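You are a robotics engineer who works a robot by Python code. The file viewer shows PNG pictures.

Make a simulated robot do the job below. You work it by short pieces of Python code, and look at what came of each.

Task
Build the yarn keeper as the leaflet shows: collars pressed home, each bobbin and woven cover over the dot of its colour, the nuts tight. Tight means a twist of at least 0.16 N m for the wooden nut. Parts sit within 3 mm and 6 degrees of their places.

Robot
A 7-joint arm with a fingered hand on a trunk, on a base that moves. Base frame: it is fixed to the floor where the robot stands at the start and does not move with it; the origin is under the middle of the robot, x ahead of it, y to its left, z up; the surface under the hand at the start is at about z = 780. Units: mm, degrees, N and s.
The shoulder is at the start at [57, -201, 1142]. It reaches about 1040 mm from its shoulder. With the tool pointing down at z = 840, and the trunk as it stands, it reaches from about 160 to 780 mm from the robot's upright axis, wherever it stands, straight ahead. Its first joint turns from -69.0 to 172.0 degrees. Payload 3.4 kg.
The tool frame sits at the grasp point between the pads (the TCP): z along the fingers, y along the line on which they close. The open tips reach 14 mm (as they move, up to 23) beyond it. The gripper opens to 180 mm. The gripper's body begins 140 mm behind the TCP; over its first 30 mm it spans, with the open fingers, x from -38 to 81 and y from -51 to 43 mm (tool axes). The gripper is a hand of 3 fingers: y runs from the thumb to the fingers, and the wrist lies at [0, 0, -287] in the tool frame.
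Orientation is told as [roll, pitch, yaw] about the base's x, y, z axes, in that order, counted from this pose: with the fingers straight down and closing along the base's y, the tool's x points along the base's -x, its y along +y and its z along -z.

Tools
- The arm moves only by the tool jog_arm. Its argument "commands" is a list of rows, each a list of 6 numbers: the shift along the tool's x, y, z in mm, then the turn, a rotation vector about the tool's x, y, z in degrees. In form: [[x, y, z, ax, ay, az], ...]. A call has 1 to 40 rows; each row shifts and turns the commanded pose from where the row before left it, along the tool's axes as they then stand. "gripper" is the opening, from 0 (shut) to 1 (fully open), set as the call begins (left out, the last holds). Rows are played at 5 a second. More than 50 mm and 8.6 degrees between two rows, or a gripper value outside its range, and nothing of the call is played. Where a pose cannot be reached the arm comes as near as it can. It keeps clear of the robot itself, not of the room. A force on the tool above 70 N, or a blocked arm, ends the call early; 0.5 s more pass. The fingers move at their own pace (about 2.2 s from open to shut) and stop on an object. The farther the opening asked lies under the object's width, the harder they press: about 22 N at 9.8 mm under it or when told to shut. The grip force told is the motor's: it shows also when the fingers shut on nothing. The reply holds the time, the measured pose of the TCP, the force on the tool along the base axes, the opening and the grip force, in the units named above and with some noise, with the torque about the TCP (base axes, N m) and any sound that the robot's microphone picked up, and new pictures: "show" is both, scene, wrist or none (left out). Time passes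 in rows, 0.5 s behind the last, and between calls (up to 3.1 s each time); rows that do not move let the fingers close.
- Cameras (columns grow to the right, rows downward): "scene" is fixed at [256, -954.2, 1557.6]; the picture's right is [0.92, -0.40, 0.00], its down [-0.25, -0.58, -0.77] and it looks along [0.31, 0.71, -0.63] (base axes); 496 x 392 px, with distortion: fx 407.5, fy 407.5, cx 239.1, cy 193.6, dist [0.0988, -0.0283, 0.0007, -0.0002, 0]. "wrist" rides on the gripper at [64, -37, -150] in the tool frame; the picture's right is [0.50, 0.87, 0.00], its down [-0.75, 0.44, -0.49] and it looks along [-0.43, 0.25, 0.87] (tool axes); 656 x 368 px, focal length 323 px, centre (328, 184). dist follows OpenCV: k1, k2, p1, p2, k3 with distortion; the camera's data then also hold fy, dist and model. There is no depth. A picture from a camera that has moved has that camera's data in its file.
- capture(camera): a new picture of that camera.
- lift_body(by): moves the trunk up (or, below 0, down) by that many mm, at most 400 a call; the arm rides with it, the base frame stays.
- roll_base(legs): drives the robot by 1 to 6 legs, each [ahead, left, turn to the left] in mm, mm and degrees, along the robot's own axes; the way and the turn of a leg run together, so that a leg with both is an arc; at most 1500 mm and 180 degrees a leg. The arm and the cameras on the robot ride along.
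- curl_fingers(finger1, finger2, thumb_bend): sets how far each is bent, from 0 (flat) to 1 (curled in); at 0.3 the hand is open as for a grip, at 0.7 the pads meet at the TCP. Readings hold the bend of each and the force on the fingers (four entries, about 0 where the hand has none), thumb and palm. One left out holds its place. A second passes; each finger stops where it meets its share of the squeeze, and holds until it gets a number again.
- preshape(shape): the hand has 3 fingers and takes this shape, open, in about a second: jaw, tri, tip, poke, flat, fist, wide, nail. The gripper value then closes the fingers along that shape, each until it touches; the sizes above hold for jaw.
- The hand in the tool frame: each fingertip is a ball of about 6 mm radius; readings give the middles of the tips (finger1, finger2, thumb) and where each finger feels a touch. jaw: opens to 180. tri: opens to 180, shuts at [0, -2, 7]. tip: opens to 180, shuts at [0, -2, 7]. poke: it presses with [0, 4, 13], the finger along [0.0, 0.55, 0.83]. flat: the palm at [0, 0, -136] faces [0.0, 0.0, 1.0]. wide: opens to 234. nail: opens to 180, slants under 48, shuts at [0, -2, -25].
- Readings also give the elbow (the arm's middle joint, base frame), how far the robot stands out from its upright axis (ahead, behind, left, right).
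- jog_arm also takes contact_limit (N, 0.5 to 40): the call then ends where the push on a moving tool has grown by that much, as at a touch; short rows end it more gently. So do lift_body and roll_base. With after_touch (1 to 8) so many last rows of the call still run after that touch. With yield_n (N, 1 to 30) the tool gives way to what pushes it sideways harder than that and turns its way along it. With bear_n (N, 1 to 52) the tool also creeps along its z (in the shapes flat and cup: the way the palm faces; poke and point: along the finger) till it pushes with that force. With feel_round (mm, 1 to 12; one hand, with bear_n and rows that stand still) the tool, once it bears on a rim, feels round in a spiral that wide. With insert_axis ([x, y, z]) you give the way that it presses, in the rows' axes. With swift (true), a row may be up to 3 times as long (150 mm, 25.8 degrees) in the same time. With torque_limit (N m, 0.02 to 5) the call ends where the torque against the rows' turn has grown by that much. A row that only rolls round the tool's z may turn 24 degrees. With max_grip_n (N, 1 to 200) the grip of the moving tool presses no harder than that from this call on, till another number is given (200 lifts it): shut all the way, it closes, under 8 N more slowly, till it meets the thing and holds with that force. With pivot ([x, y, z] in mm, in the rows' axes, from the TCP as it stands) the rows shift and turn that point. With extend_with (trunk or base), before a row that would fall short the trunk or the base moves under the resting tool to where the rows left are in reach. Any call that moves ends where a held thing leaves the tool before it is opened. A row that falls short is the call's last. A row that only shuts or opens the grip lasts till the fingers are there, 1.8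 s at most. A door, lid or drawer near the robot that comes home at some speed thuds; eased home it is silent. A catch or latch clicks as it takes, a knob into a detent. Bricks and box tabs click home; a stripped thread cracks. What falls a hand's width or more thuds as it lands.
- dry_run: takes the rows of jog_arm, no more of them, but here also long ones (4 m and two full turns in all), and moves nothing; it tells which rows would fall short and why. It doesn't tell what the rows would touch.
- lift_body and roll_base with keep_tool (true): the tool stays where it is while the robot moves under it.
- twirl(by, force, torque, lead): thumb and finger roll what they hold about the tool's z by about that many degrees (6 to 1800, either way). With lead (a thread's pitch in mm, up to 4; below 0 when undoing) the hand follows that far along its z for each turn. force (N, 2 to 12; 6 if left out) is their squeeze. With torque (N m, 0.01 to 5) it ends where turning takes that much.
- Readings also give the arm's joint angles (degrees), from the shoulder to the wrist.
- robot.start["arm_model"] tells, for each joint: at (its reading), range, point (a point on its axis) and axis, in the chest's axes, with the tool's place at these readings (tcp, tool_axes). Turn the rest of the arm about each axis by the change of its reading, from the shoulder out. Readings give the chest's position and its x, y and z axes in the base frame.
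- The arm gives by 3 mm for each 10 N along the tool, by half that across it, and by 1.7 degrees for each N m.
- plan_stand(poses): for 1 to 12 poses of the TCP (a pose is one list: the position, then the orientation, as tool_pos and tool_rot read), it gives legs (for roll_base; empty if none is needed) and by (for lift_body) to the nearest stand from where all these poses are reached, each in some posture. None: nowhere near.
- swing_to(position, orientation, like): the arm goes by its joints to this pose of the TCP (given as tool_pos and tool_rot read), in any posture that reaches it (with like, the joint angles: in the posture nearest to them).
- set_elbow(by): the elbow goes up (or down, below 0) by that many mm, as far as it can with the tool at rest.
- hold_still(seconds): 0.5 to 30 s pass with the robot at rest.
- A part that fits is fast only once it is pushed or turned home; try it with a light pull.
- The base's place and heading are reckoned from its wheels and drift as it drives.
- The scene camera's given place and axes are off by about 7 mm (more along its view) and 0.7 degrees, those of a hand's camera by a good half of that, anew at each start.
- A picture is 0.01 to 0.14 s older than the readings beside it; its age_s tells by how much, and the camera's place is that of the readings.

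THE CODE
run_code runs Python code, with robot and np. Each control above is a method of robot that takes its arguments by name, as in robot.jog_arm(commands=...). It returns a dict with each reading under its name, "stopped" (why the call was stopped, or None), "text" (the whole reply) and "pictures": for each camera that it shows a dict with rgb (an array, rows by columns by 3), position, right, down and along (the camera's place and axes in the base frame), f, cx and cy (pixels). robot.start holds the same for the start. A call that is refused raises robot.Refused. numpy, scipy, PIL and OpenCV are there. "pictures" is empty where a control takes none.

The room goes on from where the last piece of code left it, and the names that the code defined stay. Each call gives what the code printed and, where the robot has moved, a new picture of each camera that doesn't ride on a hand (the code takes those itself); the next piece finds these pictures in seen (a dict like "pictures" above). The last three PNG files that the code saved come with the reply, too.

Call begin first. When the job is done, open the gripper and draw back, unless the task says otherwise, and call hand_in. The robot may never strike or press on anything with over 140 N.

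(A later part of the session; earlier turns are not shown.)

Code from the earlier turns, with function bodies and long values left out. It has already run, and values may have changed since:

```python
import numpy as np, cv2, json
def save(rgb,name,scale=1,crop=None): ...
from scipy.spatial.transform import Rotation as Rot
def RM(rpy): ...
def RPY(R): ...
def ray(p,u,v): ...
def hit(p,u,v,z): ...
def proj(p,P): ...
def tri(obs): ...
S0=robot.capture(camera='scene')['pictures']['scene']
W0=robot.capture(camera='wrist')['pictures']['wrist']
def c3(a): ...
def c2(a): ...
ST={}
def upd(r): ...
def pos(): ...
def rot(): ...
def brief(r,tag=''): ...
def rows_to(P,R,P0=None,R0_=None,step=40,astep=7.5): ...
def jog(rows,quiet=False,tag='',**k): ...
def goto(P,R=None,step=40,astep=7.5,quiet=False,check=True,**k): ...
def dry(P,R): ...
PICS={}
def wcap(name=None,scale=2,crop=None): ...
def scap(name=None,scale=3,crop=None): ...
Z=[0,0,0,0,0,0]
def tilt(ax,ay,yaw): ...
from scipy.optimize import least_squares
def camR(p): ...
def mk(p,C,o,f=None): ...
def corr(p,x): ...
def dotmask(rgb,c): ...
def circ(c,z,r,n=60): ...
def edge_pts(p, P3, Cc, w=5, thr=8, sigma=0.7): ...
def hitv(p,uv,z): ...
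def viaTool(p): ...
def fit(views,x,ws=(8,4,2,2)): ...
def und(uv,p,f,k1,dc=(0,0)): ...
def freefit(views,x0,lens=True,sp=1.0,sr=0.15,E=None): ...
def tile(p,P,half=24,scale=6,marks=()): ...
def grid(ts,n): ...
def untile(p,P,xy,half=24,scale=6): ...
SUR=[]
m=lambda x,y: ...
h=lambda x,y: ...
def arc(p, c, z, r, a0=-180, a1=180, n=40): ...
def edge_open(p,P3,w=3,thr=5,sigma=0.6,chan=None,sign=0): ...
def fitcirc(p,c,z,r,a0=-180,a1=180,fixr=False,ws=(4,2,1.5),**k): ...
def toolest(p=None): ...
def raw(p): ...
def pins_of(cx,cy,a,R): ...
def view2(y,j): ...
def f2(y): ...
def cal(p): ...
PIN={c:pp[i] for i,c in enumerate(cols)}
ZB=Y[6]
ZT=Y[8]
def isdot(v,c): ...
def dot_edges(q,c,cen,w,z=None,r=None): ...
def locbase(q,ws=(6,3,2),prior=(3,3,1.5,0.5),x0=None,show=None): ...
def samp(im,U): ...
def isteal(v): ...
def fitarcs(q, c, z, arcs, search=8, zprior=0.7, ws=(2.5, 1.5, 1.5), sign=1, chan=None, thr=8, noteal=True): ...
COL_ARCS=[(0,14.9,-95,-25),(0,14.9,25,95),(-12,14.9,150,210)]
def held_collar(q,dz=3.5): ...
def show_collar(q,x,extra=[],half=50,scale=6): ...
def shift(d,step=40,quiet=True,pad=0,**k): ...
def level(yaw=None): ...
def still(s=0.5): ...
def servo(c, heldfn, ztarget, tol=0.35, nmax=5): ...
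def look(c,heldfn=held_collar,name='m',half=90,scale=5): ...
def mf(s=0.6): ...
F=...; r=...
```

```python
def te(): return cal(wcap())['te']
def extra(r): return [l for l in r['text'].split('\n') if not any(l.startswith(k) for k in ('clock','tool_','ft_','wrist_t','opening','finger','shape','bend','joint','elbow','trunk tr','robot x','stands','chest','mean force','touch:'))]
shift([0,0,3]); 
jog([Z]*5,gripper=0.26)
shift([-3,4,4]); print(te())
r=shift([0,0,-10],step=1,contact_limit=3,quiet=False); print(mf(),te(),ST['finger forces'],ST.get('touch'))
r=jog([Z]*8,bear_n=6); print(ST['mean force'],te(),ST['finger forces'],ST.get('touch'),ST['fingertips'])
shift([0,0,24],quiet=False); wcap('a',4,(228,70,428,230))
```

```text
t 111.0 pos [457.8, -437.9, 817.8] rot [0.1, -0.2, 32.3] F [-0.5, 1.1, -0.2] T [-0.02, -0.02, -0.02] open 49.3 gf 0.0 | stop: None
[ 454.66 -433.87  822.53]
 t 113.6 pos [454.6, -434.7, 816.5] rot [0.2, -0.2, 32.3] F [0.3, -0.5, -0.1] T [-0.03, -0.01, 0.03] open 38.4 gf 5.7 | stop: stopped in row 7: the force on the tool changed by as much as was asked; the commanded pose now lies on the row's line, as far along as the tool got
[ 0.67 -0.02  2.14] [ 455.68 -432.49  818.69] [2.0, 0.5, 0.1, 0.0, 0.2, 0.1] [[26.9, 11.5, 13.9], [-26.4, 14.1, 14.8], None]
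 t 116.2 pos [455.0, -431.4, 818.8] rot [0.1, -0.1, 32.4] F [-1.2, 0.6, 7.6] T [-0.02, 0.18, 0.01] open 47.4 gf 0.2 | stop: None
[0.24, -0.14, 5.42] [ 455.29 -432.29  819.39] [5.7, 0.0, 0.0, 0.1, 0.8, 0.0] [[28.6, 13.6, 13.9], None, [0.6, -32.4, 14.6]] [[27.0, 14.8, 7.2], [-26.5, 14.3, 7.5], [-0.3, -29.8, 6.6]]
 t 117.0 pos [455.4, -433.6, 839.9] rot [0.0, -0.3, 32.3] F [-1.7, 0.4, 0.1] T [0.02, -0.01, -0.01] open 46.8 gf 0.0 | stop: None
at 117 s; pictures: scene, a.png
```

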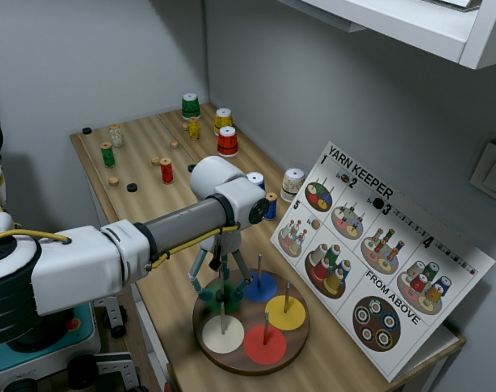

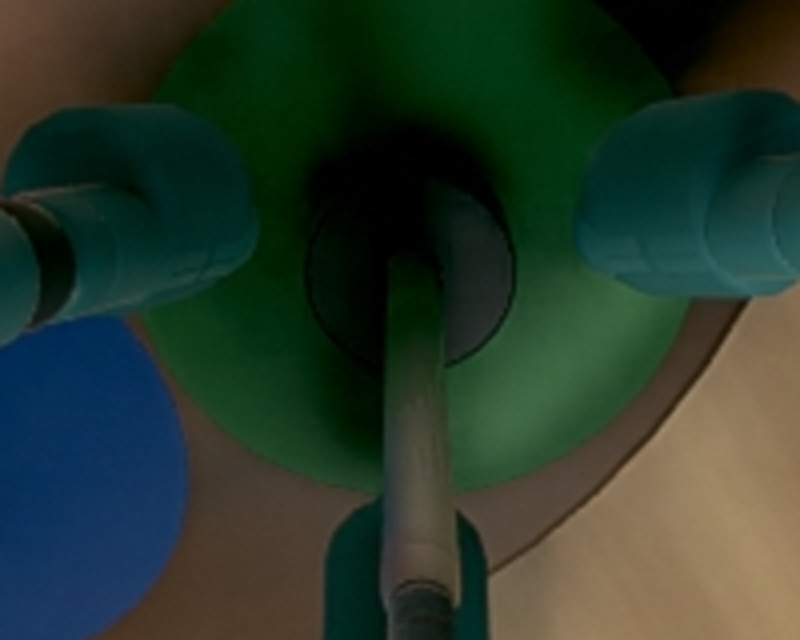

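```python
t=te(); shift([*(PIN['g']-t[:2]),0])
r=jog([Z]*6,gripper=0.055); print(ST['finger forces'],ST['fingertips'],te())
r=shift([0,0,-14],step=1.5,contact_limit=3,quiet=False); print(mf(),te(),ST['finger forces'],ST.get('touch'),extra(r))
for f in (5,10,16,24):
    r=jog([Z]*8,bear_n=f); print(f,ST['mean force'],te(),ST['finger forces'],ST.get('touch'),ST['fingertips'],extra(r))
wcap('a',4,(228,70,428,230))
```

```text
t 119.2 pos [455.2, -433.6, 839.9] rot [0.0, -0.3, 32.3] F [-0.6, -0.4, -1.2] T [-0.04, 0.02, 0.02] open 10.0 gf 0.0 | stop: None
[0.0, 0.0, 0.0, 0.0, 0.1, 0.0] [[9.6, 5.0, 7.4], [-9.6, 6.5, 7.1], [-0.6, -12.0, 7.1]] [ 455.48 -433.55  840.24]
 t 121.7 pos [454.8, -433.8, 831.2] rot [0.0, -0.3, 32.3] F [-0.4, 0.1, 1.3] T [0.0, -0.02, 0.0] open 10.0 gf 0.0 | stop: stopped in row 10: the force on the tool changed by as much as was asked; the commanded pose now lies on the row's line, as far along as the tool got
[0.05 0.86 1.46] [ 455.16 -434.31  831.36] [0.3, 0.0, 0.0, 0.1, 1.0, 0.0] [[10.5, 3.3, 14.2], None, [2.3, -12.0, 14.3]] ['heard: snap', "stopped in row 10: the force on the tool changed by as much as was asked; the commanded pose now lies on the row's line, as far along as the tool got"]
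 t 124.1 pos [454.4, -434.1, 831.2] rot [0.2, -0.2, 32.3] F [-1.2, 1.2, 5.0] T [0.03, 0.07, -0.02] open 10.9 gf 0.1 | stop: None
5 [-0.78, -0.04, 4.63] [ 454.17 -433.95  831.11] [4.5, 0.1, 0.0, 0.0, 0.0, 0.1] [[10.1, 5.1, 14.4], None, None] [[8.2, 4.9, 7.4], [-9.6, 6.5, 7.1], [-0.5, -11.7, 7.0]] []
 t 126.3 pos [455.4, -433.3, 829.2] rot [0.0, -0.3, 32.2] F [-1.4, -1.8, 10.3] T [-0.08, 0.01, -0.01] open 11.0 gf 2.6 | stop: None
10 [-1.36, -1.09, 8.87] [ 455.66 -434.02  828.73] [4.5, 4.0, 0.0, 0.0, 7.9, 0.0] [[5.1, 3.2, 10.0], [-5.2, 3.9, 9.6], [0.5, -7.5, 11.2]] [[7.7, 3.5, 5.6], [-7.1, 4.6, 5.8], [-0.2, -8.0, 5.6]] []
 t 128.5 pos [455.4, -433.1, 829.1] rot [-0.2, -0.4, 32.3] F [-1.3, -1.8, 16.8] T [-0.1, -0.01, -0.01] open 11.1 gf 4.3 | stop: None
16 [-1.92, -1.01, 15.02] [ 455.23 -433.43  828.74] [5.8, 5.0, 0.0, 0.0, 11.5, 0.0] [[5.7, 2.5, 10.6], [-5.2, 3.7, 10.4], [1.3, -9.1, 11.4]] [[7.7, 3.5, 5.6], [-7.1, 4.6, 5.8], [0.3, -8.7, 6.9]] []
 t 130.4 pos [454.8, -433.0, 828.2] rot [-0.2, -0.5, 32.3] F [-3.8, -2.0, 25.0] T [-0.1, 0.04, -0.05] open 13.3 gf 7.6 | stop: None
24 [-2.65, -2.12, 22.25] [ 454.91 -433.5   828.72] [12.9, 12.1, 0.0, 0.1, 14.2, 0.0] [[5.2, 3.7, 8.5], [-4.3, 4.6, 8.9], [1.8, -6.1, 10.4]] [[7.1, 4.6, 5.1], [-5.4, 3.1, 5.6], [0.1, -8.1, 5.2]] []
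at 130 s; pictures: scene, a.png
```

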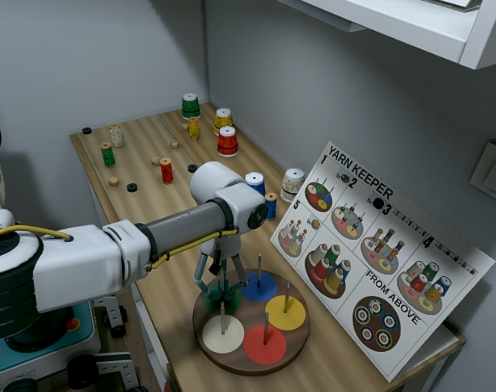

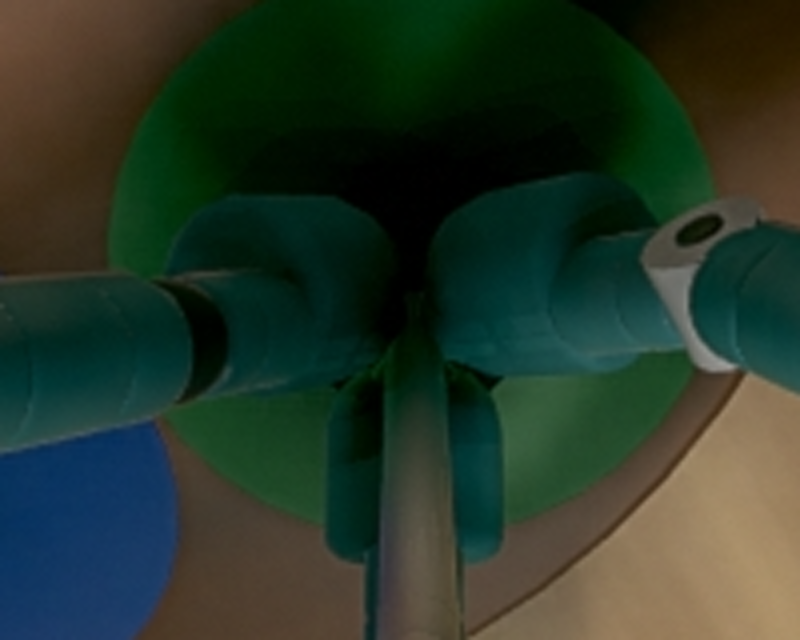

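```python
r=shift([0,0,10],step=3); print(mf(),te(),extra(r))
r=jog([Z]*6,gripper=0.26); t=te(); shift([*(PIN['g']-t[:2]),820.5-t[2]]); print(te(),mf())
r=jog([Z]*8,gripper=0,max_grip_n=6); print(mf(),te(),extra(r))
for i in range(3):
    r=shift([0,0,0.8]); F=mf(); print(F,te(),extra(r))
    if F[2]<-1.5: break
shift([0,0,-0.8*(i+1)]); r=jog([Z]*6,gripper=0.26); print(extra(r))
```

```text
[-0.03  0.06  4.59] [ 454.97 -433.84  829.14] []
 t 135.1 pos [454.8, -434.3, 828.6] rot [0.1, -0.5, 32.2] F [0.0, 0.3, 1.0] T [0.01, 0.0, 0.0] open 46.8 gf 0.1 | stop: None
[ 455.65 -432.69  819.9 ] [ 0.03 -0.09 -0.18]
 t 139.0 pos [456.1, -432.6, 818.8] rot [0.2, -0.3, 32.4] F [0.9, 0.2, -0.8] T [0.05, 0.04, 0.02] open 26.5 gf 3.7 | stop: None
[ 0.22  0.49 -0.1 ] [ 455.76 -432.5   819.5 ] []
[ 0.16  0.36 -0.02] [ 455.76 -432.5   819.51] []
[-0.13  0.64 -2.77] [ 455.85 -432.93  819.91] []
 t 144.6 pos [455.8, -432.3, 818.8] rot [0.1, -0.3, 32.4] F [1.1, 0.3, -0.3] T [0.0, 0.01, -0.01] open 46.4 gf 0.1 | stop: None
[]
at 145 s; pictures: scene
```

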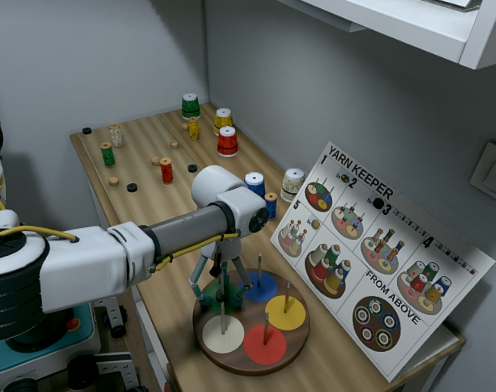

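```python
SAFE=965
def up(z=SAFE,**k): return shift([0,0,z-pos()[2]],**k)
def move(P,yaw,**k):
    t=dry(P,[0,0,yaw])
    if not t.startswith('every'): raise RuntimeError(t)
    return goto(P,[0,0,yaw],quiet=True,**k)
FREE_COL=[(0,14.9,-100,100),(-12,14.9,120,240)]
def find_collar(c,z,search=8,zp=2):
    still(); q=cal(wcap()); a=fitarcs(q,c,z,FREE_COL,search=search,zprior=zp); print(' collar',a,'te',q['te']); return q,a[0]
up()
move([521.5,-125.4,SAFE],80.4,gripper=0.28); move([521.5,-125.4,860],80.4)
q1,x1=find_collar([521.5,-125.4],797)
level(); shift([*(x1[:2]-q1['te'][:2]),-35])
q2,x2=find_collar(x1,x1[2],3)
save(grid([show_collar(q1,x1),show_collar(q2,x2)],2),'m.png'); wcap('a'); print(ST['joint angles'])
```

```text
collar (array([ 520.04, -123.85,  798.72]), np.float64(0.07), [40, 7]) te [ 521.27 -125.02  858.35]
 collar (array([ 522.64, -121.25,  798.72]), np.float64(0.0), [0, 0]) te [ 519.66 -123.52  822.71]
[-54.2, 146.7, 45.4, 102.3, -70.2, 59.7, 64.0]
at 152 s; pictures: scene, m.png, a.png
```

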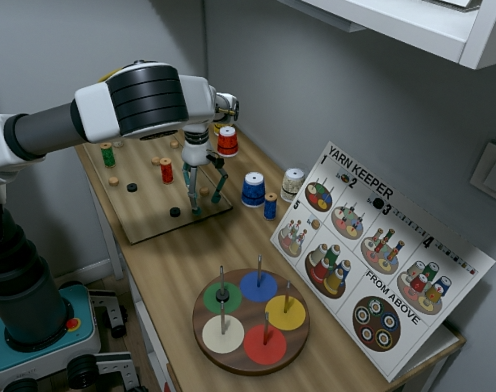

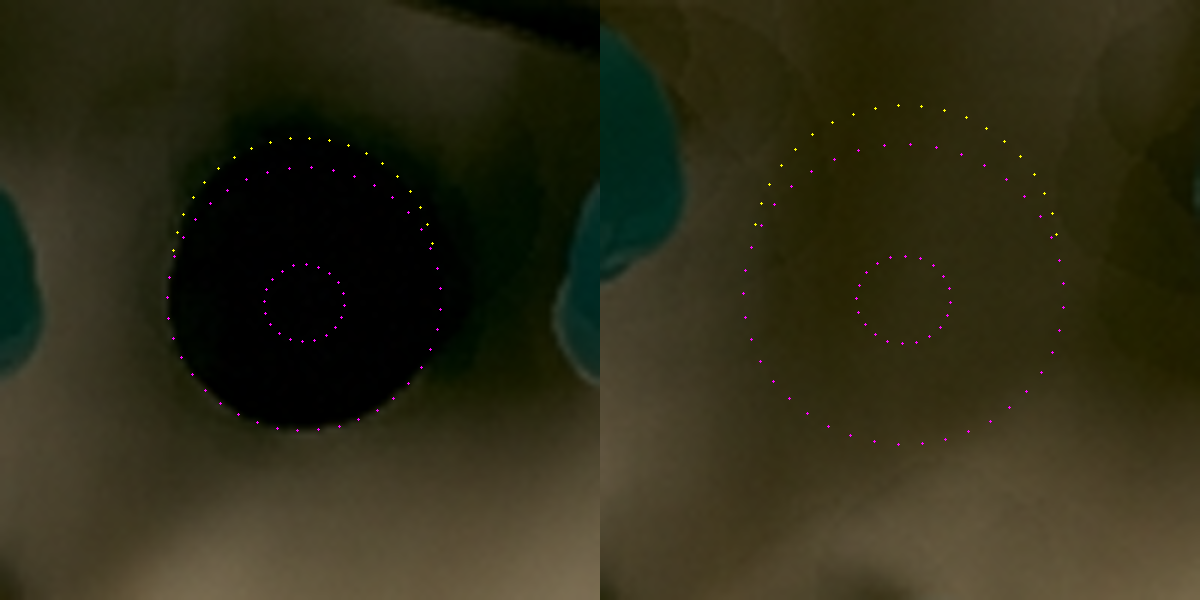

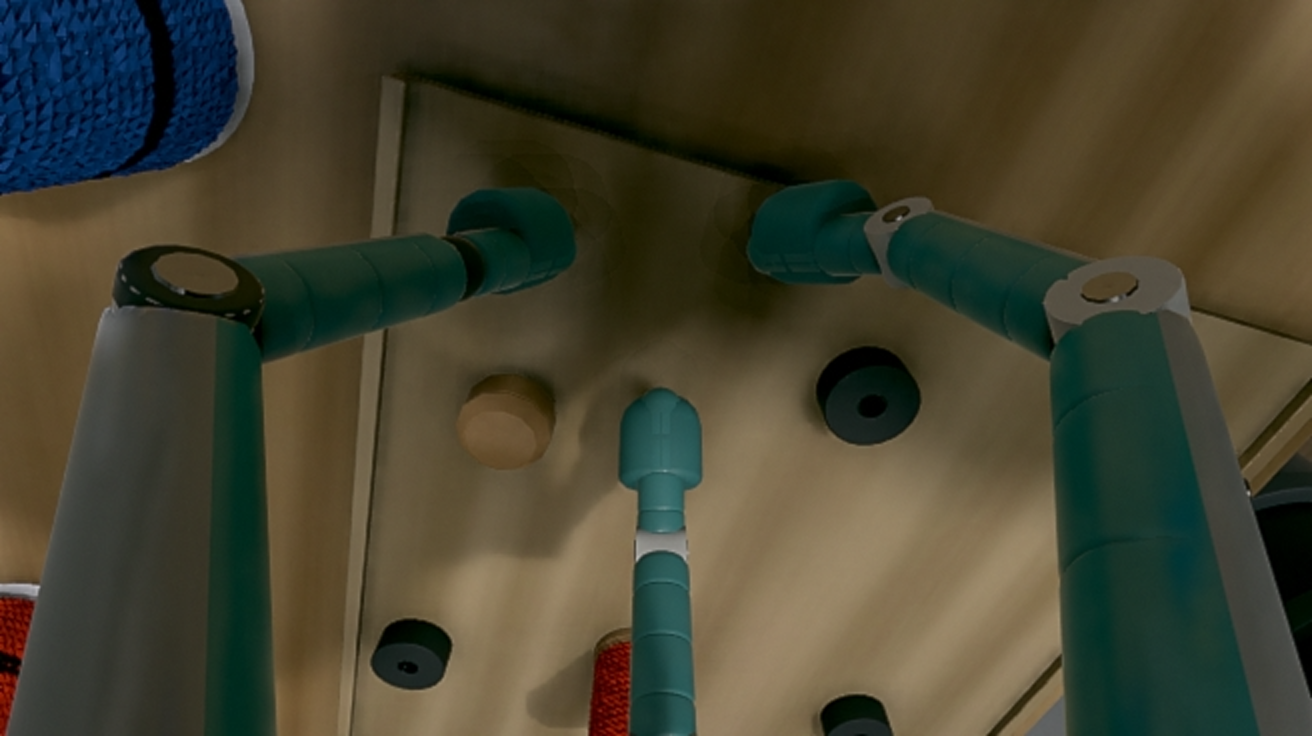

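```python
q=cal(PICS['a']); print(hit(q,c2(871),c2(405),798),hit(q,c2(505),c2(428),804),hit(q,c2(408),c2(667),798)); print(ST['ft_force'],ST['finger forces'])
r=up(900,step=15); print(extra(r))
r=upd(robot.set_elbow(by=-80)); print(r['text'])
s=scap(); d=np.abs(s['rgb'].astype(int)-S0['rgb'].astype(int)).sum(2)
save(np.hstack([S0['rgb'][80:260,60:320],s['rgb'][80:260,60:320]]),'m.png',3)
```

```text
[ 443.86 -107.86  798.  ] [548.58 -63.68 804.  ] [557.11  70.52 798.  ]
[1.0, 0.1, 0.1] [0.0, 0.0, 0.0, 0.0, 0.1, 0.0]
[]
clock: 154.5
tool_pos: [521.3, -122.4, 901.5]
tool_rot: [-0.4, 0.0, 80.4]
ft_force: [-0.1, -0.1, 0.4]
wrist_torque: [-0.02, -0.01, 0.0]
opening: 50.3
finger_force: 0.1
shape: tip
bend: [0.59, 0.59, 0.59]
finger forces: [0.0, 0.0, 0.1, 0.1, 0.1, 0.0]
fingertips: [[26.9, 16.2, 8.5], [-27.3, 15.7, 7.6], [0.1, -32.4, 7.4]]
joint angles: [-62.2, 138.5, 71.7, 101.8, -76.7, 82.5, 66.7]
elbow: [355.3, -431.6, 1228.4]
trunk travel left (down, up): [-248.0, 294.0]
robot x, y, heading: [0.8, -0.3, -0.1]
stands out: [625.0, 256.0, 239.0, 518.0]
chest position: [42.6, -4.6, 1135.4]
chest axes: [[0.9907, 0.0005, -0.136], [0.0001, 1.0, 0.0039], [0.136, -0.0039, 0.9907]]
at 155 s; pictures: scene, m.png
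```

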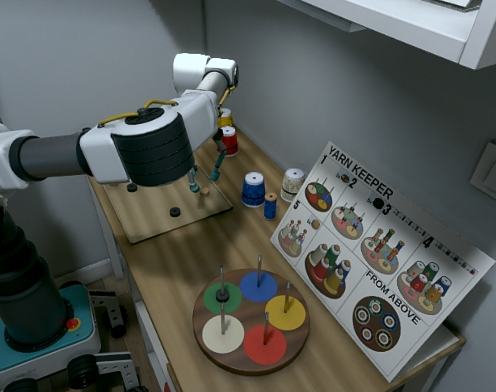

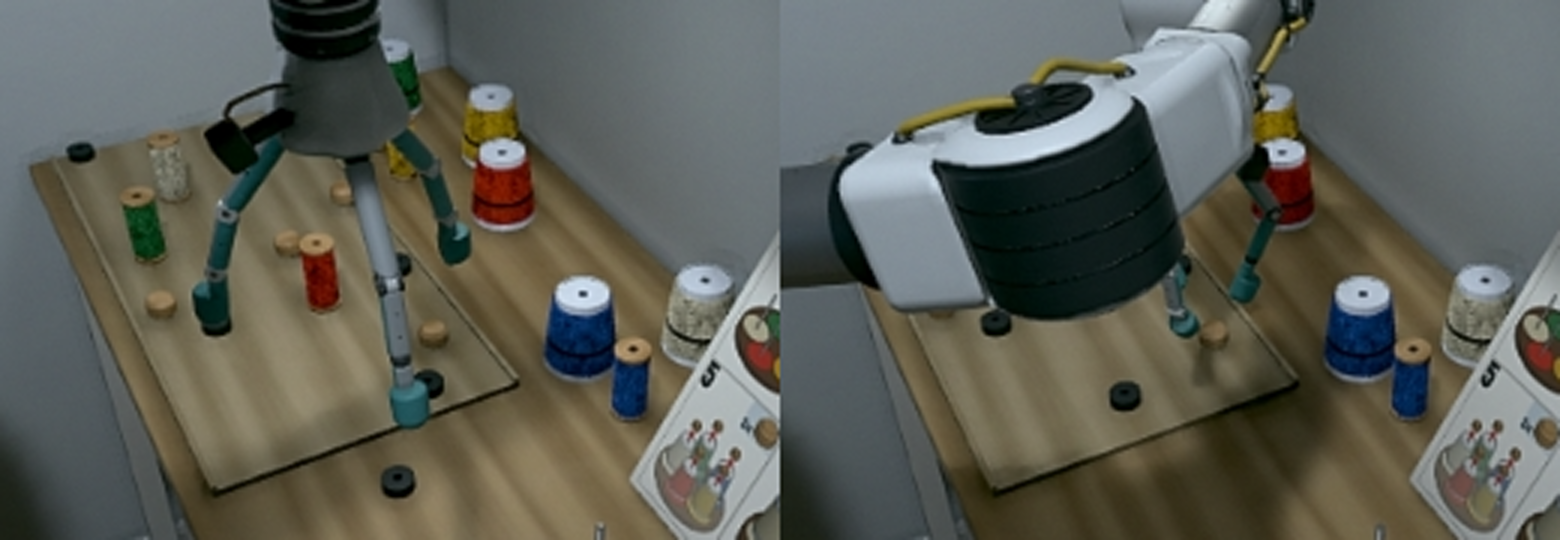

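```python
def approach_collar(c,z,yaw):
    move([*c,870],yaw,gripper=0.28)
    q1,x1=find_collar(c,z,10)
    level(); shift([*(x1[:2]-q1['te'][:2]),z+30-q1['te'][2]],step=15)
    q2,x2=find_collar(x1,x1[2],4)
    save(grid([show_collar(q1,x1),show_collar(q2,x2)],2),'m.png'); return q2,x2
q2,x2=approach_collar([443.9,-107.9],798,80.4); print(ST['joint angles'])
```

```text
collar (array([ 444.11, -106.96,  799.53]), np.float64(0.08), [50, 30]) te [ 443.34 -108.73  870.51]
 collar (array([ 445.06, -107.17,  799.01]), np.float64(0.07), [41, 29]) te [ 444.79 -106.95  827.88]
[-57.5, 141.5, 55.3, 115.2, -79.1, 65.8, 78.1]
at 158 s; pictures: scene, m.png
```

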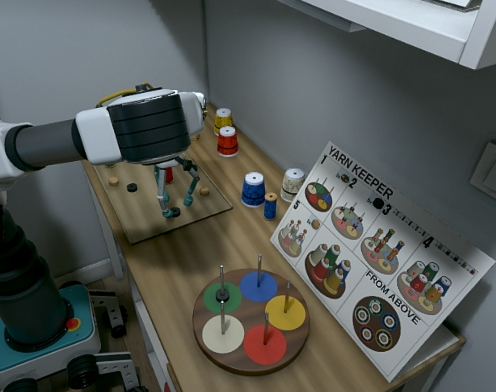

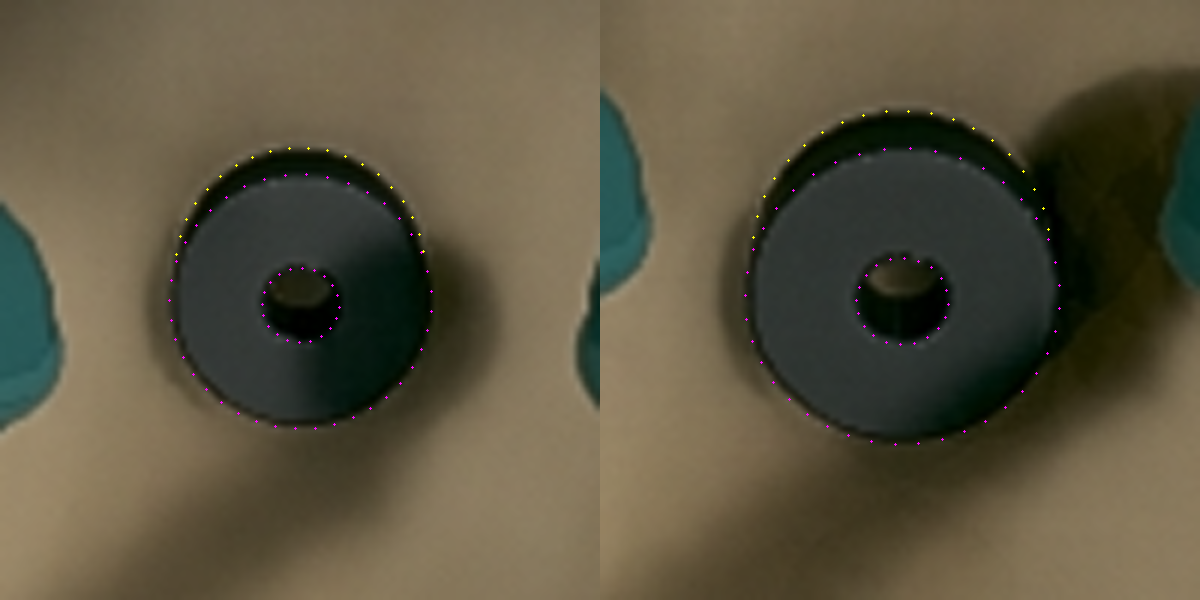

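```python
def grab_collar(q2,x2):
    shift([*(x2[:2]-q2['te'][:2]),x2[2]+9-q2['te'][2]],step=8,contact_limit=3)
    r=shift([0,0,-12],step=1.5,contact_limit=2.5); t0=te(); print(' touch at',t0,ST['finger forces'])
    shift([*(x2[:2]-t0[:2]),1.5]); t1=te()
    r=jog([Z]*6,gripper=0,max_grip_n=14); print(ST['finger forces'],t1,extra(r))
    r=jog([[0,0,-8,0,0,0]]*3+[[0,0,-25,0,0,0]]*2,quiet=True); still()
    q=cal(wcap()); a=held_collar(q,4); print(' held',a[0]-q['te'],a[1:],ST['opening'],ST['finger forces']); save(show_collar(q,a[0]),'g.png')
    return a
a=grab_collar(q2,x2)
def carry(c,yaw,z=SAFE):
    up(z); move([*PIN[c],z],yaw); level(yaw)
carry('b',80.4)
q,a,pc,d=servo('b',lambda q:held_collar(q,4.2),17)
_=look('b')
```

```text
t 161.1 pos [443.1, -107.3, 801.8] rot [0.2, -0.1, 80.4] F [0.3, 0.3, 0.7] T [-0.02, -0.01, 0.02] open 50.3 gf 0.0 | stop: stopped in row 6: the force on the tool changed by as much as was asked; the commanded pose now lies on the row's line, as far along as the tool got
 touch at [ 443.83 -107.44  802.88] [0.8, 0.0, 0.0, 0.1, 0.0, 0.0]
 t 164.0 pos [446.2, -107.4, 804.2] rot [0.1, -0.1, 80.4] F [0.1, 0.5, -0.7] T [0.02, 0.0, 0.01] open 25.1 gf 10.5 | stop: None
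[9.4, 8.1, 0.0, 0.1, 10.6, 0.0] [ 446.04 -107.55  803.76] []
 held [ 1.29  1.9  -4.23] (np.float64(0.06), [17, 15, 15]) 26.0 [9.8, 8.4, 0.0, 0.1, 11.3, 0.0]
 servo [ -2.66   0.12 -37.8 ] | base [-0.15  0.02  0.19 -0.  ] 181 0.1 | held [ 1.58  2.51 -4.84] (np.float64(0.05), [17, 15, 15]) te [ 542.97 -441.38  967.23] 25.9
 servo [-0.55 -0.02 -0.52] | base [-0.23 -0.25  0.56 -0.01] 178 0.08 | held [ 1.56  2.42 -4.74] (np.float64(0.04), [17, 14, 15]) te [ 540.8  -441.43  930.22] 26.3
 servo [-0.03  0.39 -0.15] | base [-0.61  0.29  0.47 -0.05] 177 0.09 | held [ 1.66  2.43 -4.62] (np.float64(0.06), [17, 15, 15]) te [ 539.83 -441.33  929.64] 26.4
 servo [ 0.64 -0.74  0.01] | base [-0.41  0.28  1.14  0.05] 174 0.09 | held [ 1.68  2.41 -4.62] (np.float64(0.06), [17, 15, 15]) te [ 539.26 -440.12  930.15] 26.4
 servo [-0.35 -0.21 -0.06] | base [-0.98  0.64  0.13  0.03] 178 0.1 | held [ 1.66  2.45 -4.65] (np.float64(0.07), [17, 15, 15]) te [ 539.7  -440.33  929.23] 26.4
 look: pin-held [-0.33 -0.24] held z over base 120.06093274666473 | base [-0.98  0.64  0.14  0.03] 177 0.1 | held [ 1.65  2.47 -4.71] (np.float64(0.06), [17, 15, 15]) te [ 539.7  -440.33  929.23] 26.4
at 176 s; pictures: scene, g.png, m.png
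```

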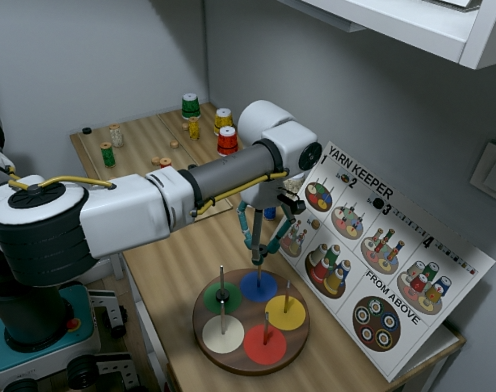

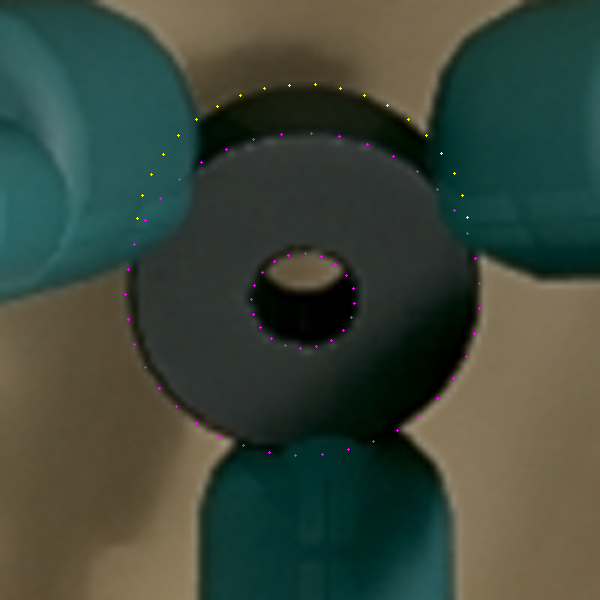

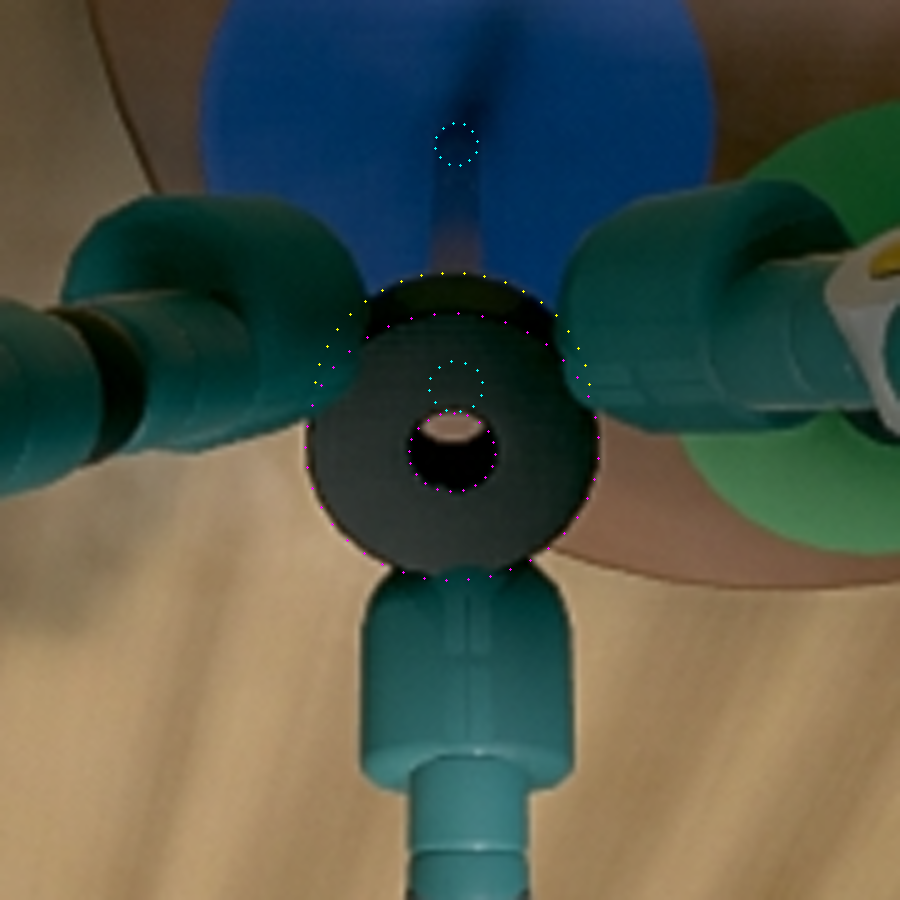

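```python
def slide(c,heldfn,hz,first=25,seg=22,lim=4):
    # lower till the fitted feature is hz over the base; stops at a contact
    r=shift([0,0,-first],step=2,contact_limit=lim); F=mf(); q,a,pc,x=look(c,heldfn); print(' F',F,extra(r))
    if r['stopped']: return False
    while True:
        left=a[0][2]-ZB-x[2]-hz
        if left<1.5: return True
        r=shift([F[0]*0.25,F[1]*0.25,-min(seg,left)],step=4,contact_limit=lim); F=mf(); q,a,pc,x=look(c,heldfn); print(' F',F,extra(r))
        if r['stopped']: return False
hc=lambda q:fitarcs(q,q['te']+[1.6,2.4,0],q['te'][2]-4.5,COL_ARCS,search=2,zprior=0.3)
if slide('b',hc,16):
    r=shift([0,0,-12],step=1,contact_limit=8); print(mf(),te(),ST['finger forces'],extra(r)); look('b',hc)
```

```text
look: pin-held [ 0.22 -0.66] held z over base 95.01650631987874 | base [-1.43  0.21 -0.04  0.03] 170 0.08 | held [ 1.68  2.42 -4.57] (np.float64(0.06), [17, 15, 15]) te [ 538.68 -440.29  903.88] 26.4
 F [ 0.09 -0.2   0.07] []
 look: pin-held [ 0.18 -0.72] held z over base 73.17014252326197 | base [-0.83  0.03  0.42  0.03] 164 0.08 | held [ 1.64  2.57 -4.51] (np.float64(0.05), [17, 15, 15]) te [ 539.36 -440.57  882.42] 26.5
 F [0.01 0.03 0.02] []
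 look: pin-held [-0.11 -1.35] held z over base 51.226759605521096 | base [-0.39  0.86 -0.22  0.07] 169 0.08 | held [ 1.71  2.61 -4.44] (np.float64(0.06), [17, 7, 12]) te [ 539.98 -439.1   859.77] 26.5
 F [-0.16  0.34  0.11] []
 look: pin-held [ 0.86 -1.4 ] held z over base 29.29883372209303 | base [-0.18  1.1   0.45 -0.06] 150 0.08 | held [ 1.61  2.77 -4.39] (np.float64(0.11), [16, 8, 0]) te [ 539.43 -439.08  838.47] 26.5
 F [ 0.3  -0.05 -0.1 ] []
 look: pin-held [ 0.23 -1.57] held z over base 15.959865296026784 | base [0.22 0.74 0.51 0.02] 153 0.1 | held [ 1.76  2.82 -4.5 ] (np.float64(0.05), [16, 0, 0]) te [ 540.25 -439.26  825.29] 26.2
 F [-0.34 -0.12 -0.12] []
 t 191.3 pos [538.5, -440.1, 818.5] rot [0.1, -0.1, 80.4] F [-0.9, 0.9, 3.3] T [-0.04, 0.0, -0.01] open 26.9 gf 14.1 | stop: stopped in row 12: the force on the tool changed by as much as was asked; the commanded pose now lies on the row's line, as far along as the tool got
[-1.53  0.81  2.68] [ 538.85 -440.53  818.7 ] [13.5, 12.0, 0.1, 0.1, 16.3, 0.0] ['heard: snap', "stopped in row 12: the force on the tool changed by as much as was asked; the commanded pose now lies on the row's line, as far along as the tool got"]
 look: pin-held [ 0.17 -1.64] held z over base 9.581398795332465 | base [-1.24 -0.3   0.33 -0.  ] 151 0.08 | held [ 1.77  3.09 -4.47] (np.float64(0.08), [15, 2, 0]) te [ 538.85 -440.53  818.7 ] 26.9
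at 192 s; pictures: scene, m.png
```

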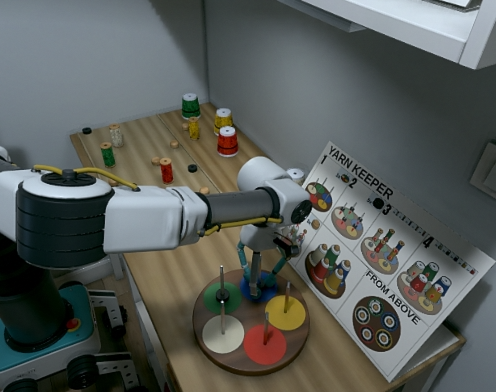

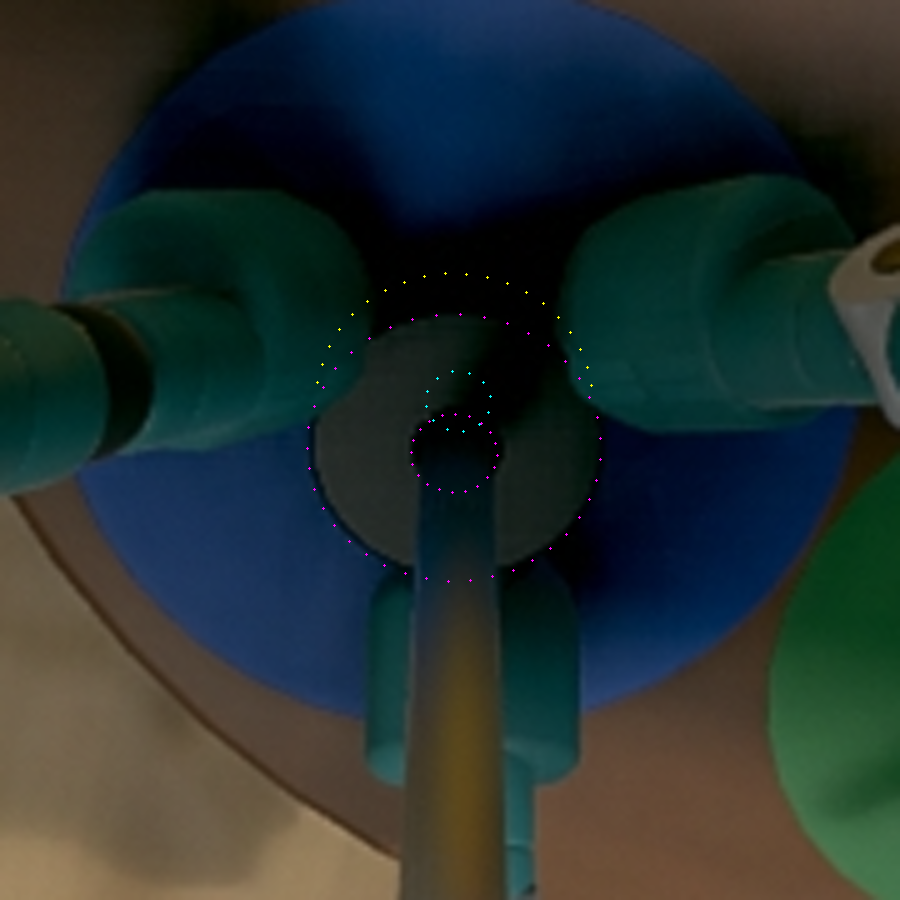

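```python
def pulltest():
    n=0
    for i in range(7):
        shift([0,0,0.8]); n+=1; F=mf(0.5)
        if F[2]<-1.3: break
    print(' pull',n,F,te()); shift([0,0,-0.8])
    return F[2]<-1.3
def release_up(c,g=0.26):
    r=jog([Z]*6,gripper=g,quiet=True); t=te(); shift([*(PIN[c]-t[:2]),6]); r=shift([0,0,SAFE-t[2]-6],step=20); print(' released',extra(r),pos())
pulltest(); release_up('b')
for k,P in {'c3':[557.5,67,802],'c4':[364,47,802],'c5':[296,424,802],'gb':[326,204,850],'wb':[375,311,850],'yb':[630,257,850],'rc':[715,143,850],'yc':[729,236,850],'gc':[660,400,850],'wc':[790,-164,850]}.items():
    r=robot.plan_stand(poses=[P+[0,0,60],P[:2]+[960,0,0,60]]); print(k,r['text'])
```

```text
pull 4 [-0.56  0.83 -3.73] [ 540.13 -440.66  818.85]
 released [] [ 540.6 -436.5  964.8]
c3 legs: []
by: 0.0
c4 legs: []
by: 0.0
c5 legs: [[0.0, 150.0, 0.0]]
by: 0.0
gb legs: []
by: 0.0
wb legs: []
by: 0.0
yb legs: [[0.0, 150.0, 0.0], [0.0, 0.0, 15.0]]
by: 0.0
rc legs: [[0.0, 75.0, 0.0], [0.0, 0.0, 30.0]]
by: -100.0
yc legs: [[0.0, 0.0, 60.0]]
by: 0.0
gc legs: [[0.0, 75.0, 0.0], [0.0, 0.0, 60.0]]
by: 0.0
wc legs: [[0.0, 0.0, 60.0]]
by: 0.0
at 202 s; pictures: scene
```

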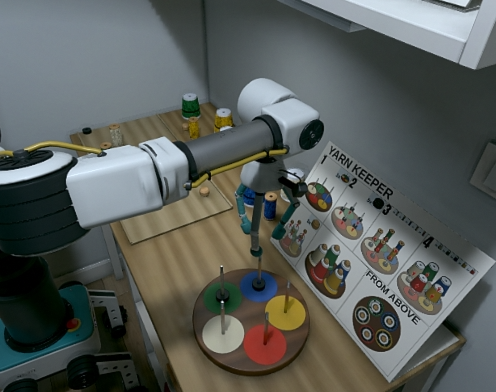

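```python
# calibrate the scene camera on known points
KP=[([*PIN['g'],ZT],(665,799)),([*PIN['g'],ZB],(667,890)),([*PIN['b'],ZT],(780,767)),([*PIN['b'],ZB],(776,858)),([*PIN['r'],ZT],(801,940)),([*PIN['r'],ZB],(795,1030)),([*PIN['w'],ZT],(667,906)),([*PIN['w'],ZB],(669,1000)),([*PIN['y'],ZB],(856,935)),([*PIN['y'],ZT],(865,845)),
([455.7,-224.7,792.5],(577,716)),([520,-123.9,799],(608,620))]
A=cal(SUR[2]);B0=cal(SUR[0]);B1=cal(SUR[1]);Wc=cal(W0)
for k,uv in {'bb':(813,588),'bc':(763,534),'wc':(884,518),'rb':(497,484)}.items():
    o={'bb':[(B1,*m(1148,249)),(A,*h(158,91)),(Wc,*h(589,556))],'bc':[(B0,*m(495,338)),(B1,*m(1245,244)),(A,*h(279,270))],'wc':[(B0,*m(457,409)),(B1,*m(1208,340)),(Wc,*h(591,670))],'rb':[(A,*h(754,462)),(Wc,*h(1080,507))]}[k]
    X,res=tri(o); print(k,X,res); KP.append((X,uv))
def fs(x): return np.concatenate([(proj(corr(S0,x),P)[0]-[c3(u),c3(v)])/0.4 for P,(u,v) in KP]+[x/[5,5,8,.7,.7,.7]])
s=least_squares(fs,np.zeros(6)); XS=s.x; print(XS,np.abs(s.fun[:-6]).mean()*.4)
SC=corr(S0,XS)
for k,(a,z) in {'tbl near':((210,404),780),'far':((627,308),780),'right far':((1395,1020),780),'front edge':((540,1170),780),'collar5':((260,390),799),'baseboard':((340,825),0),'baseboard2':((200,865),0),'leg foot':((358,838),0),'foot1':((358,990),0),'wheel':((250,1160),0),
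 'gb':((319,436),862),'wb':((342,381),862),'rc':((683,392),862),'yc':((671,336),862),'gc':((572,289),862),'n2':((340,541),805),'n3':((469,481),805),'n4':((523,432),805)}.items(): print(k,hit(SC,c3(a[0]),c3(a[1]),z))
s=scap(); save(s['rgb'],'s.png',5,(0,200,220,392))
```

```text
bb [ 685.52 -221.09  855.14] [array([0.4, 0.1]), array([ 0. , -0.5]), array([-0.1,  0.1])]
bc [ 674.21 -135.13  863.33] [array([ 0.2, -0.1]), array([ 1. , -0.3]), array([-1.2, -1. ])]
wc [ 793.13 -163.68  860.75] [array([0.2, 0.2]), array([ 0.1, -0.5]), array([-0.3,  0.2])]
rb [470.04  42.56 865.1 ] [array([-0.1, -0.1]), array([0.1, 0. ])]
[ 5.3  -5.51 -2.82 -0.49  0.37  0.23] 0.31590327037004684
tbl near [232.05 456.47 780.  ]
far [774.79 491.31 780.  ]
right far [ 879.4  -711.28  780.  ]
front edge [ 310.69 -574.36  780.  ]
collar5 [289.47 432.29 799.  ]
baseboard [233.2  455.36  -0.  ]
baseboard2 [ 26.44 466.91   0.  ]
leg foot [253.86 417.34   0.  ]
foot1 [202.03 149.27   0.  ]
wheel [ 36.58 -29.68   0.  ]
gb [327.7  200.88 862.  ]
wb [371.16 302.97 862.  ]
rc [706.94 131.   862.  ]
yc [743.37 253.43 862.  ]
gc [676.2  414.64 862.  ]
n2 [316.53  92.21 805.  ]
n3 [461.61 142.64 805.  ]
n4 [543.16 212.2  805.  ]
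at 202 s; pictures: s.png
```

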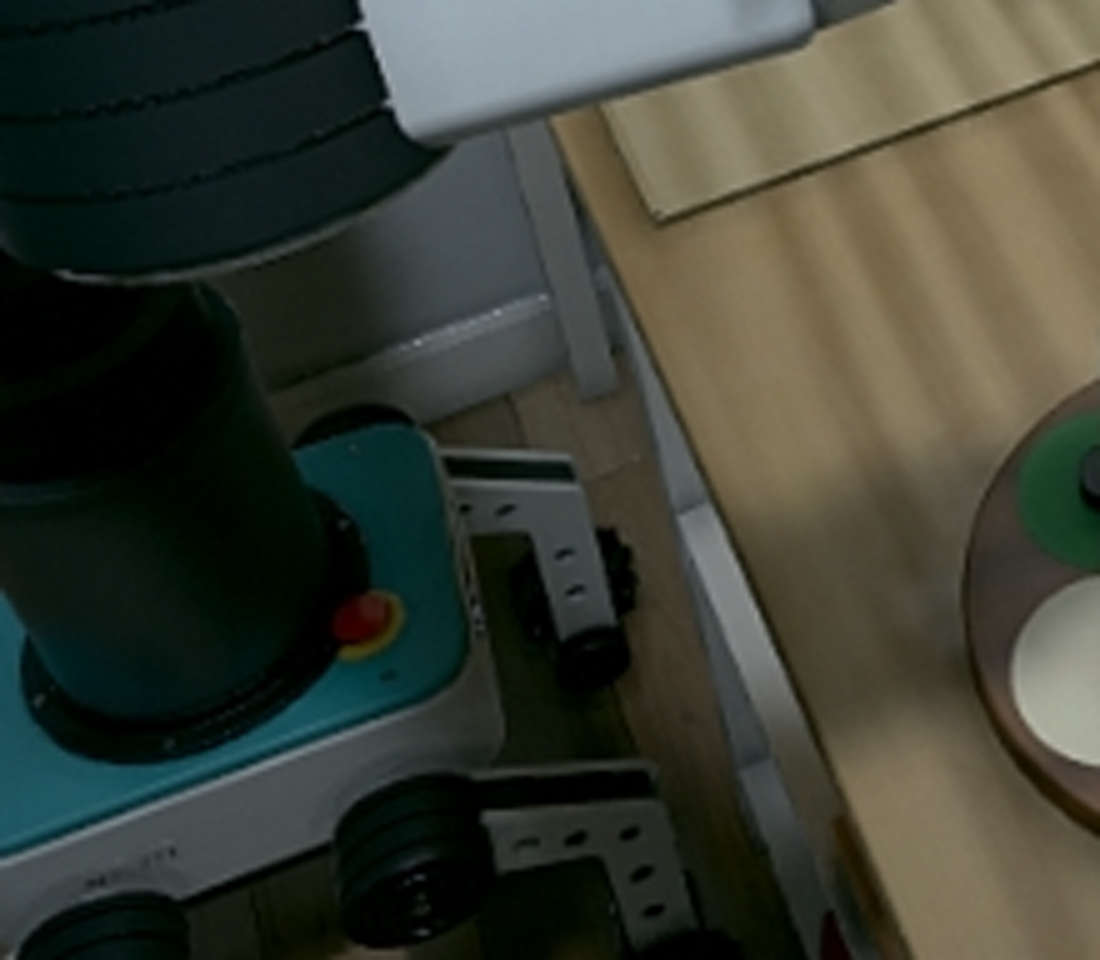

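```python
AM=robot.start['arm_model']; Aat=np.array(AM['at']);Apt=np.array(AM['point']);Aax=np.array(AM['axis']);Aax/=np.linalg.norm(Aax,axis=1)[:,None];Arng=np.array(AM['range'])
Atcp=np.array(AM['tcp']);AR=Rot.from_matrix(np.array(AM['tool_axes']).T).as_matrix()
def rotv(a,t):
    K=np.array([[0,-a[2],a[1]],[a[2],0,-a[0]],[-a[1],a[0],0]]); return np.eye(3)+np.sin(t)*K+(1-np.cos(t))*K@K
def chest(st=None):
    st=ST if st is None else st; return np.array(st['chest position']),Rot.from_matrix(np.array(st['chest axes']).T).as_matrix()
def fk(qd,ch):
    R=ch[1].copy();t=ch[0].copy();pts=[];axs=[]
    for i in range(7):
        pts.append(R@Apt[i]+t);axs.append(R@Aax[i])
        Ri=rotv(Aax[i],np.radians(qd[i]-Aat[i])); t=t+R@(Apt[i]-Ri@Apt[i]); R=R@Ri
    return R@Atcp+t,R@AR,np.array(pts),np.array(axs)
P,R,pts,axs=fk(ST['joint angles'],chest()); print(P,pos(),RPY(R),ST['tool_rot'],pts,ST['elbow'])
def ik(P,R,ch,q0,it=60,marg=3):
    q=np.array(q0,float)
    for k in range(it):
        p,r,pts,axs=fk(q,ch); e=np.concatenate([np.array(P)-p,Rot.from_matrix(R@r.T).as_rotvec()*300])
        if np.linalg.norm(e)<0.5: return q,0
        J=np.vstack([np.cross(axs,p-pts).T,axs.T*300])*np.pi/180
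        free=np.ones(7,bool)
        for _ in range(3):
            Jf=J*free; dq=Jf.T@np.linalg.solve(Jf@Jf.T+0.05*np.eye(6),e)
            bad=((q+dq>Arng[:,1]-marg)&(dq>0)&(q>=Arng[:,1]-marg-1e-6))|((q+dq<Arng[:,0]+marg)&(dq<0)&(q<=Arng[:,0]+marg+1e-6))
            if not bad.any(): break
            free&=~bad
        dq*=min(1,15/np.abs(dq).max()); q=np.clip(q+dq,Arng[:,0]+marg,Arng[:,1]-marg)
    return q,np.linalg.norm(e)
CH0=chest(robot.start)
def chest_at(x,y,hd,dz=0):
    Rz=Rot.from_euler('z',hd,degrees=True).as_matrix(); return Rz@CH0[0]+[x,y,dz],Rz@CH0[1]
rng=np.random.default_rng(0)
def sols(P,R,ch,n=40):
    out=[]
    for i in range(n):
        q,e=ik(P,R,ch,rng.uniform(Arng[:,0],Arng[:,1]))
        if e==0: out.append(q)
    return out
for k,P in {'c4':[364,47,802],'gb':[326,204,850],'c3':[557,67,802]}.items():
    print(k)
    for q in sols(P,RM([0,0,60]),CH0,30)[:10]: print(np.round(q),np.round(fk(q,CH0)[2][3]))
```

```text
[ 539.97 -433.24  970.78] [ 540.6 -436.5  964.8] [-0.2   0.12 80.37] [0.1, -0.1, 80.4] [[  56.88 -127.09 1147.53]
 [  56.87 -201.99 1147.53]
 [  90.28 -306.47 1183.53]
 [ 198.95 -541.24 1265.19]
 [ 316.8  -547.42 1269.86]
 [ 539.03 -432.44 1258.  ]
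 [ 539.22 -432.62 1202.95]] [197.6, -539.6, 1264.9]
c4
code38:27: RuntimeWarning: divide by zero encountered in scalar divide
  dq*=min(1,15/np.abs(dq).max()); q=np.clip(q+dq,Arng[:,0]+marg,Arng[:,1]-marg)
[ 94.  20. -95. 115. -95.  86. 125.] [ 429. -303. 1117.]
[  73.   21.  -80.  136.   75. -107.  -39.] [ 398. -307.  994.]
[  68.   20.  -76.  136.   73. -111.  -40.] [ 388. -301.  969.]
[ 139.   -3. -142.  117.  -53.   32.  107.] [ 359. -162. 1380.]
[  68.   18.  -69.  115. -111.  111.  119.] [ 392. -289.  972.]
[  69.   18.  -70.  115. -110.  110.  119.] [ 394. -291.  977.]
gb
[  76.   -7.  -73.   98. -109.  112.  129.] [ 414. -121. 1017.]
[  80.   -5.  -81.  120.   80. -107.  -28.] [ 423. -137. 1037.]
[  76.   -6.  -78.  120.   78. -112.  -29.] [ 414. -131. 1011.]
[ 95.  -5. -89.  98. -92.  92. 133.] [ 437. -135. 1127.]
[ 148.  -20. -117.  117.  133.  -37.  -47.] [ 289.  -42. 1407.]
[ 98.  -5. -91.  98. -89.  88. 133.] [ 438. -135. 1147.]
[ 137.  -14. -113.  119.  118.  -47.  -37.] [ 345.  -81. 1369.]
[  77.   -6.  -79.  120.   78. -111.  -29.] [ 416. -132. 1016.]
[101.  -5. -94.  98. -87.  85. 133.] [ 437. -134. 1167.]
c3
[  73.   11.  -62.   81. -118.  107.   89.] [ 413. -248. 1000.]
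[ 122.    4. -137.   82.  -52.   54.   85.] [ 418. -202. 1280.]
[ 112.   10. -120.   80.  -69.   66.   92.] [ 433. -241. 1222.]
[ 93.  15. -91.  79. -94.  87.  95.] [ 436. -268. 1111.]
[ 121.    6. -126.  102.  111.  -55.  -69.] [ 417. -213. 1283.]
[ 97.  15. -98.  79. -89.  82.  95.] [ 438. -266. 1136.]
[  72.   11.  -59.   81. -120.  109.   88.] [ 410. -244.  992.]
[ 96.  16. -96. 102.  87. -84. -64.] [ 435. -279. 1130.]
[  99.   14. -100.   79.  -87.   80.   95.] [ 438. -265. 1146.]
at 202 s; pictures: none, as the robot has not moved
```

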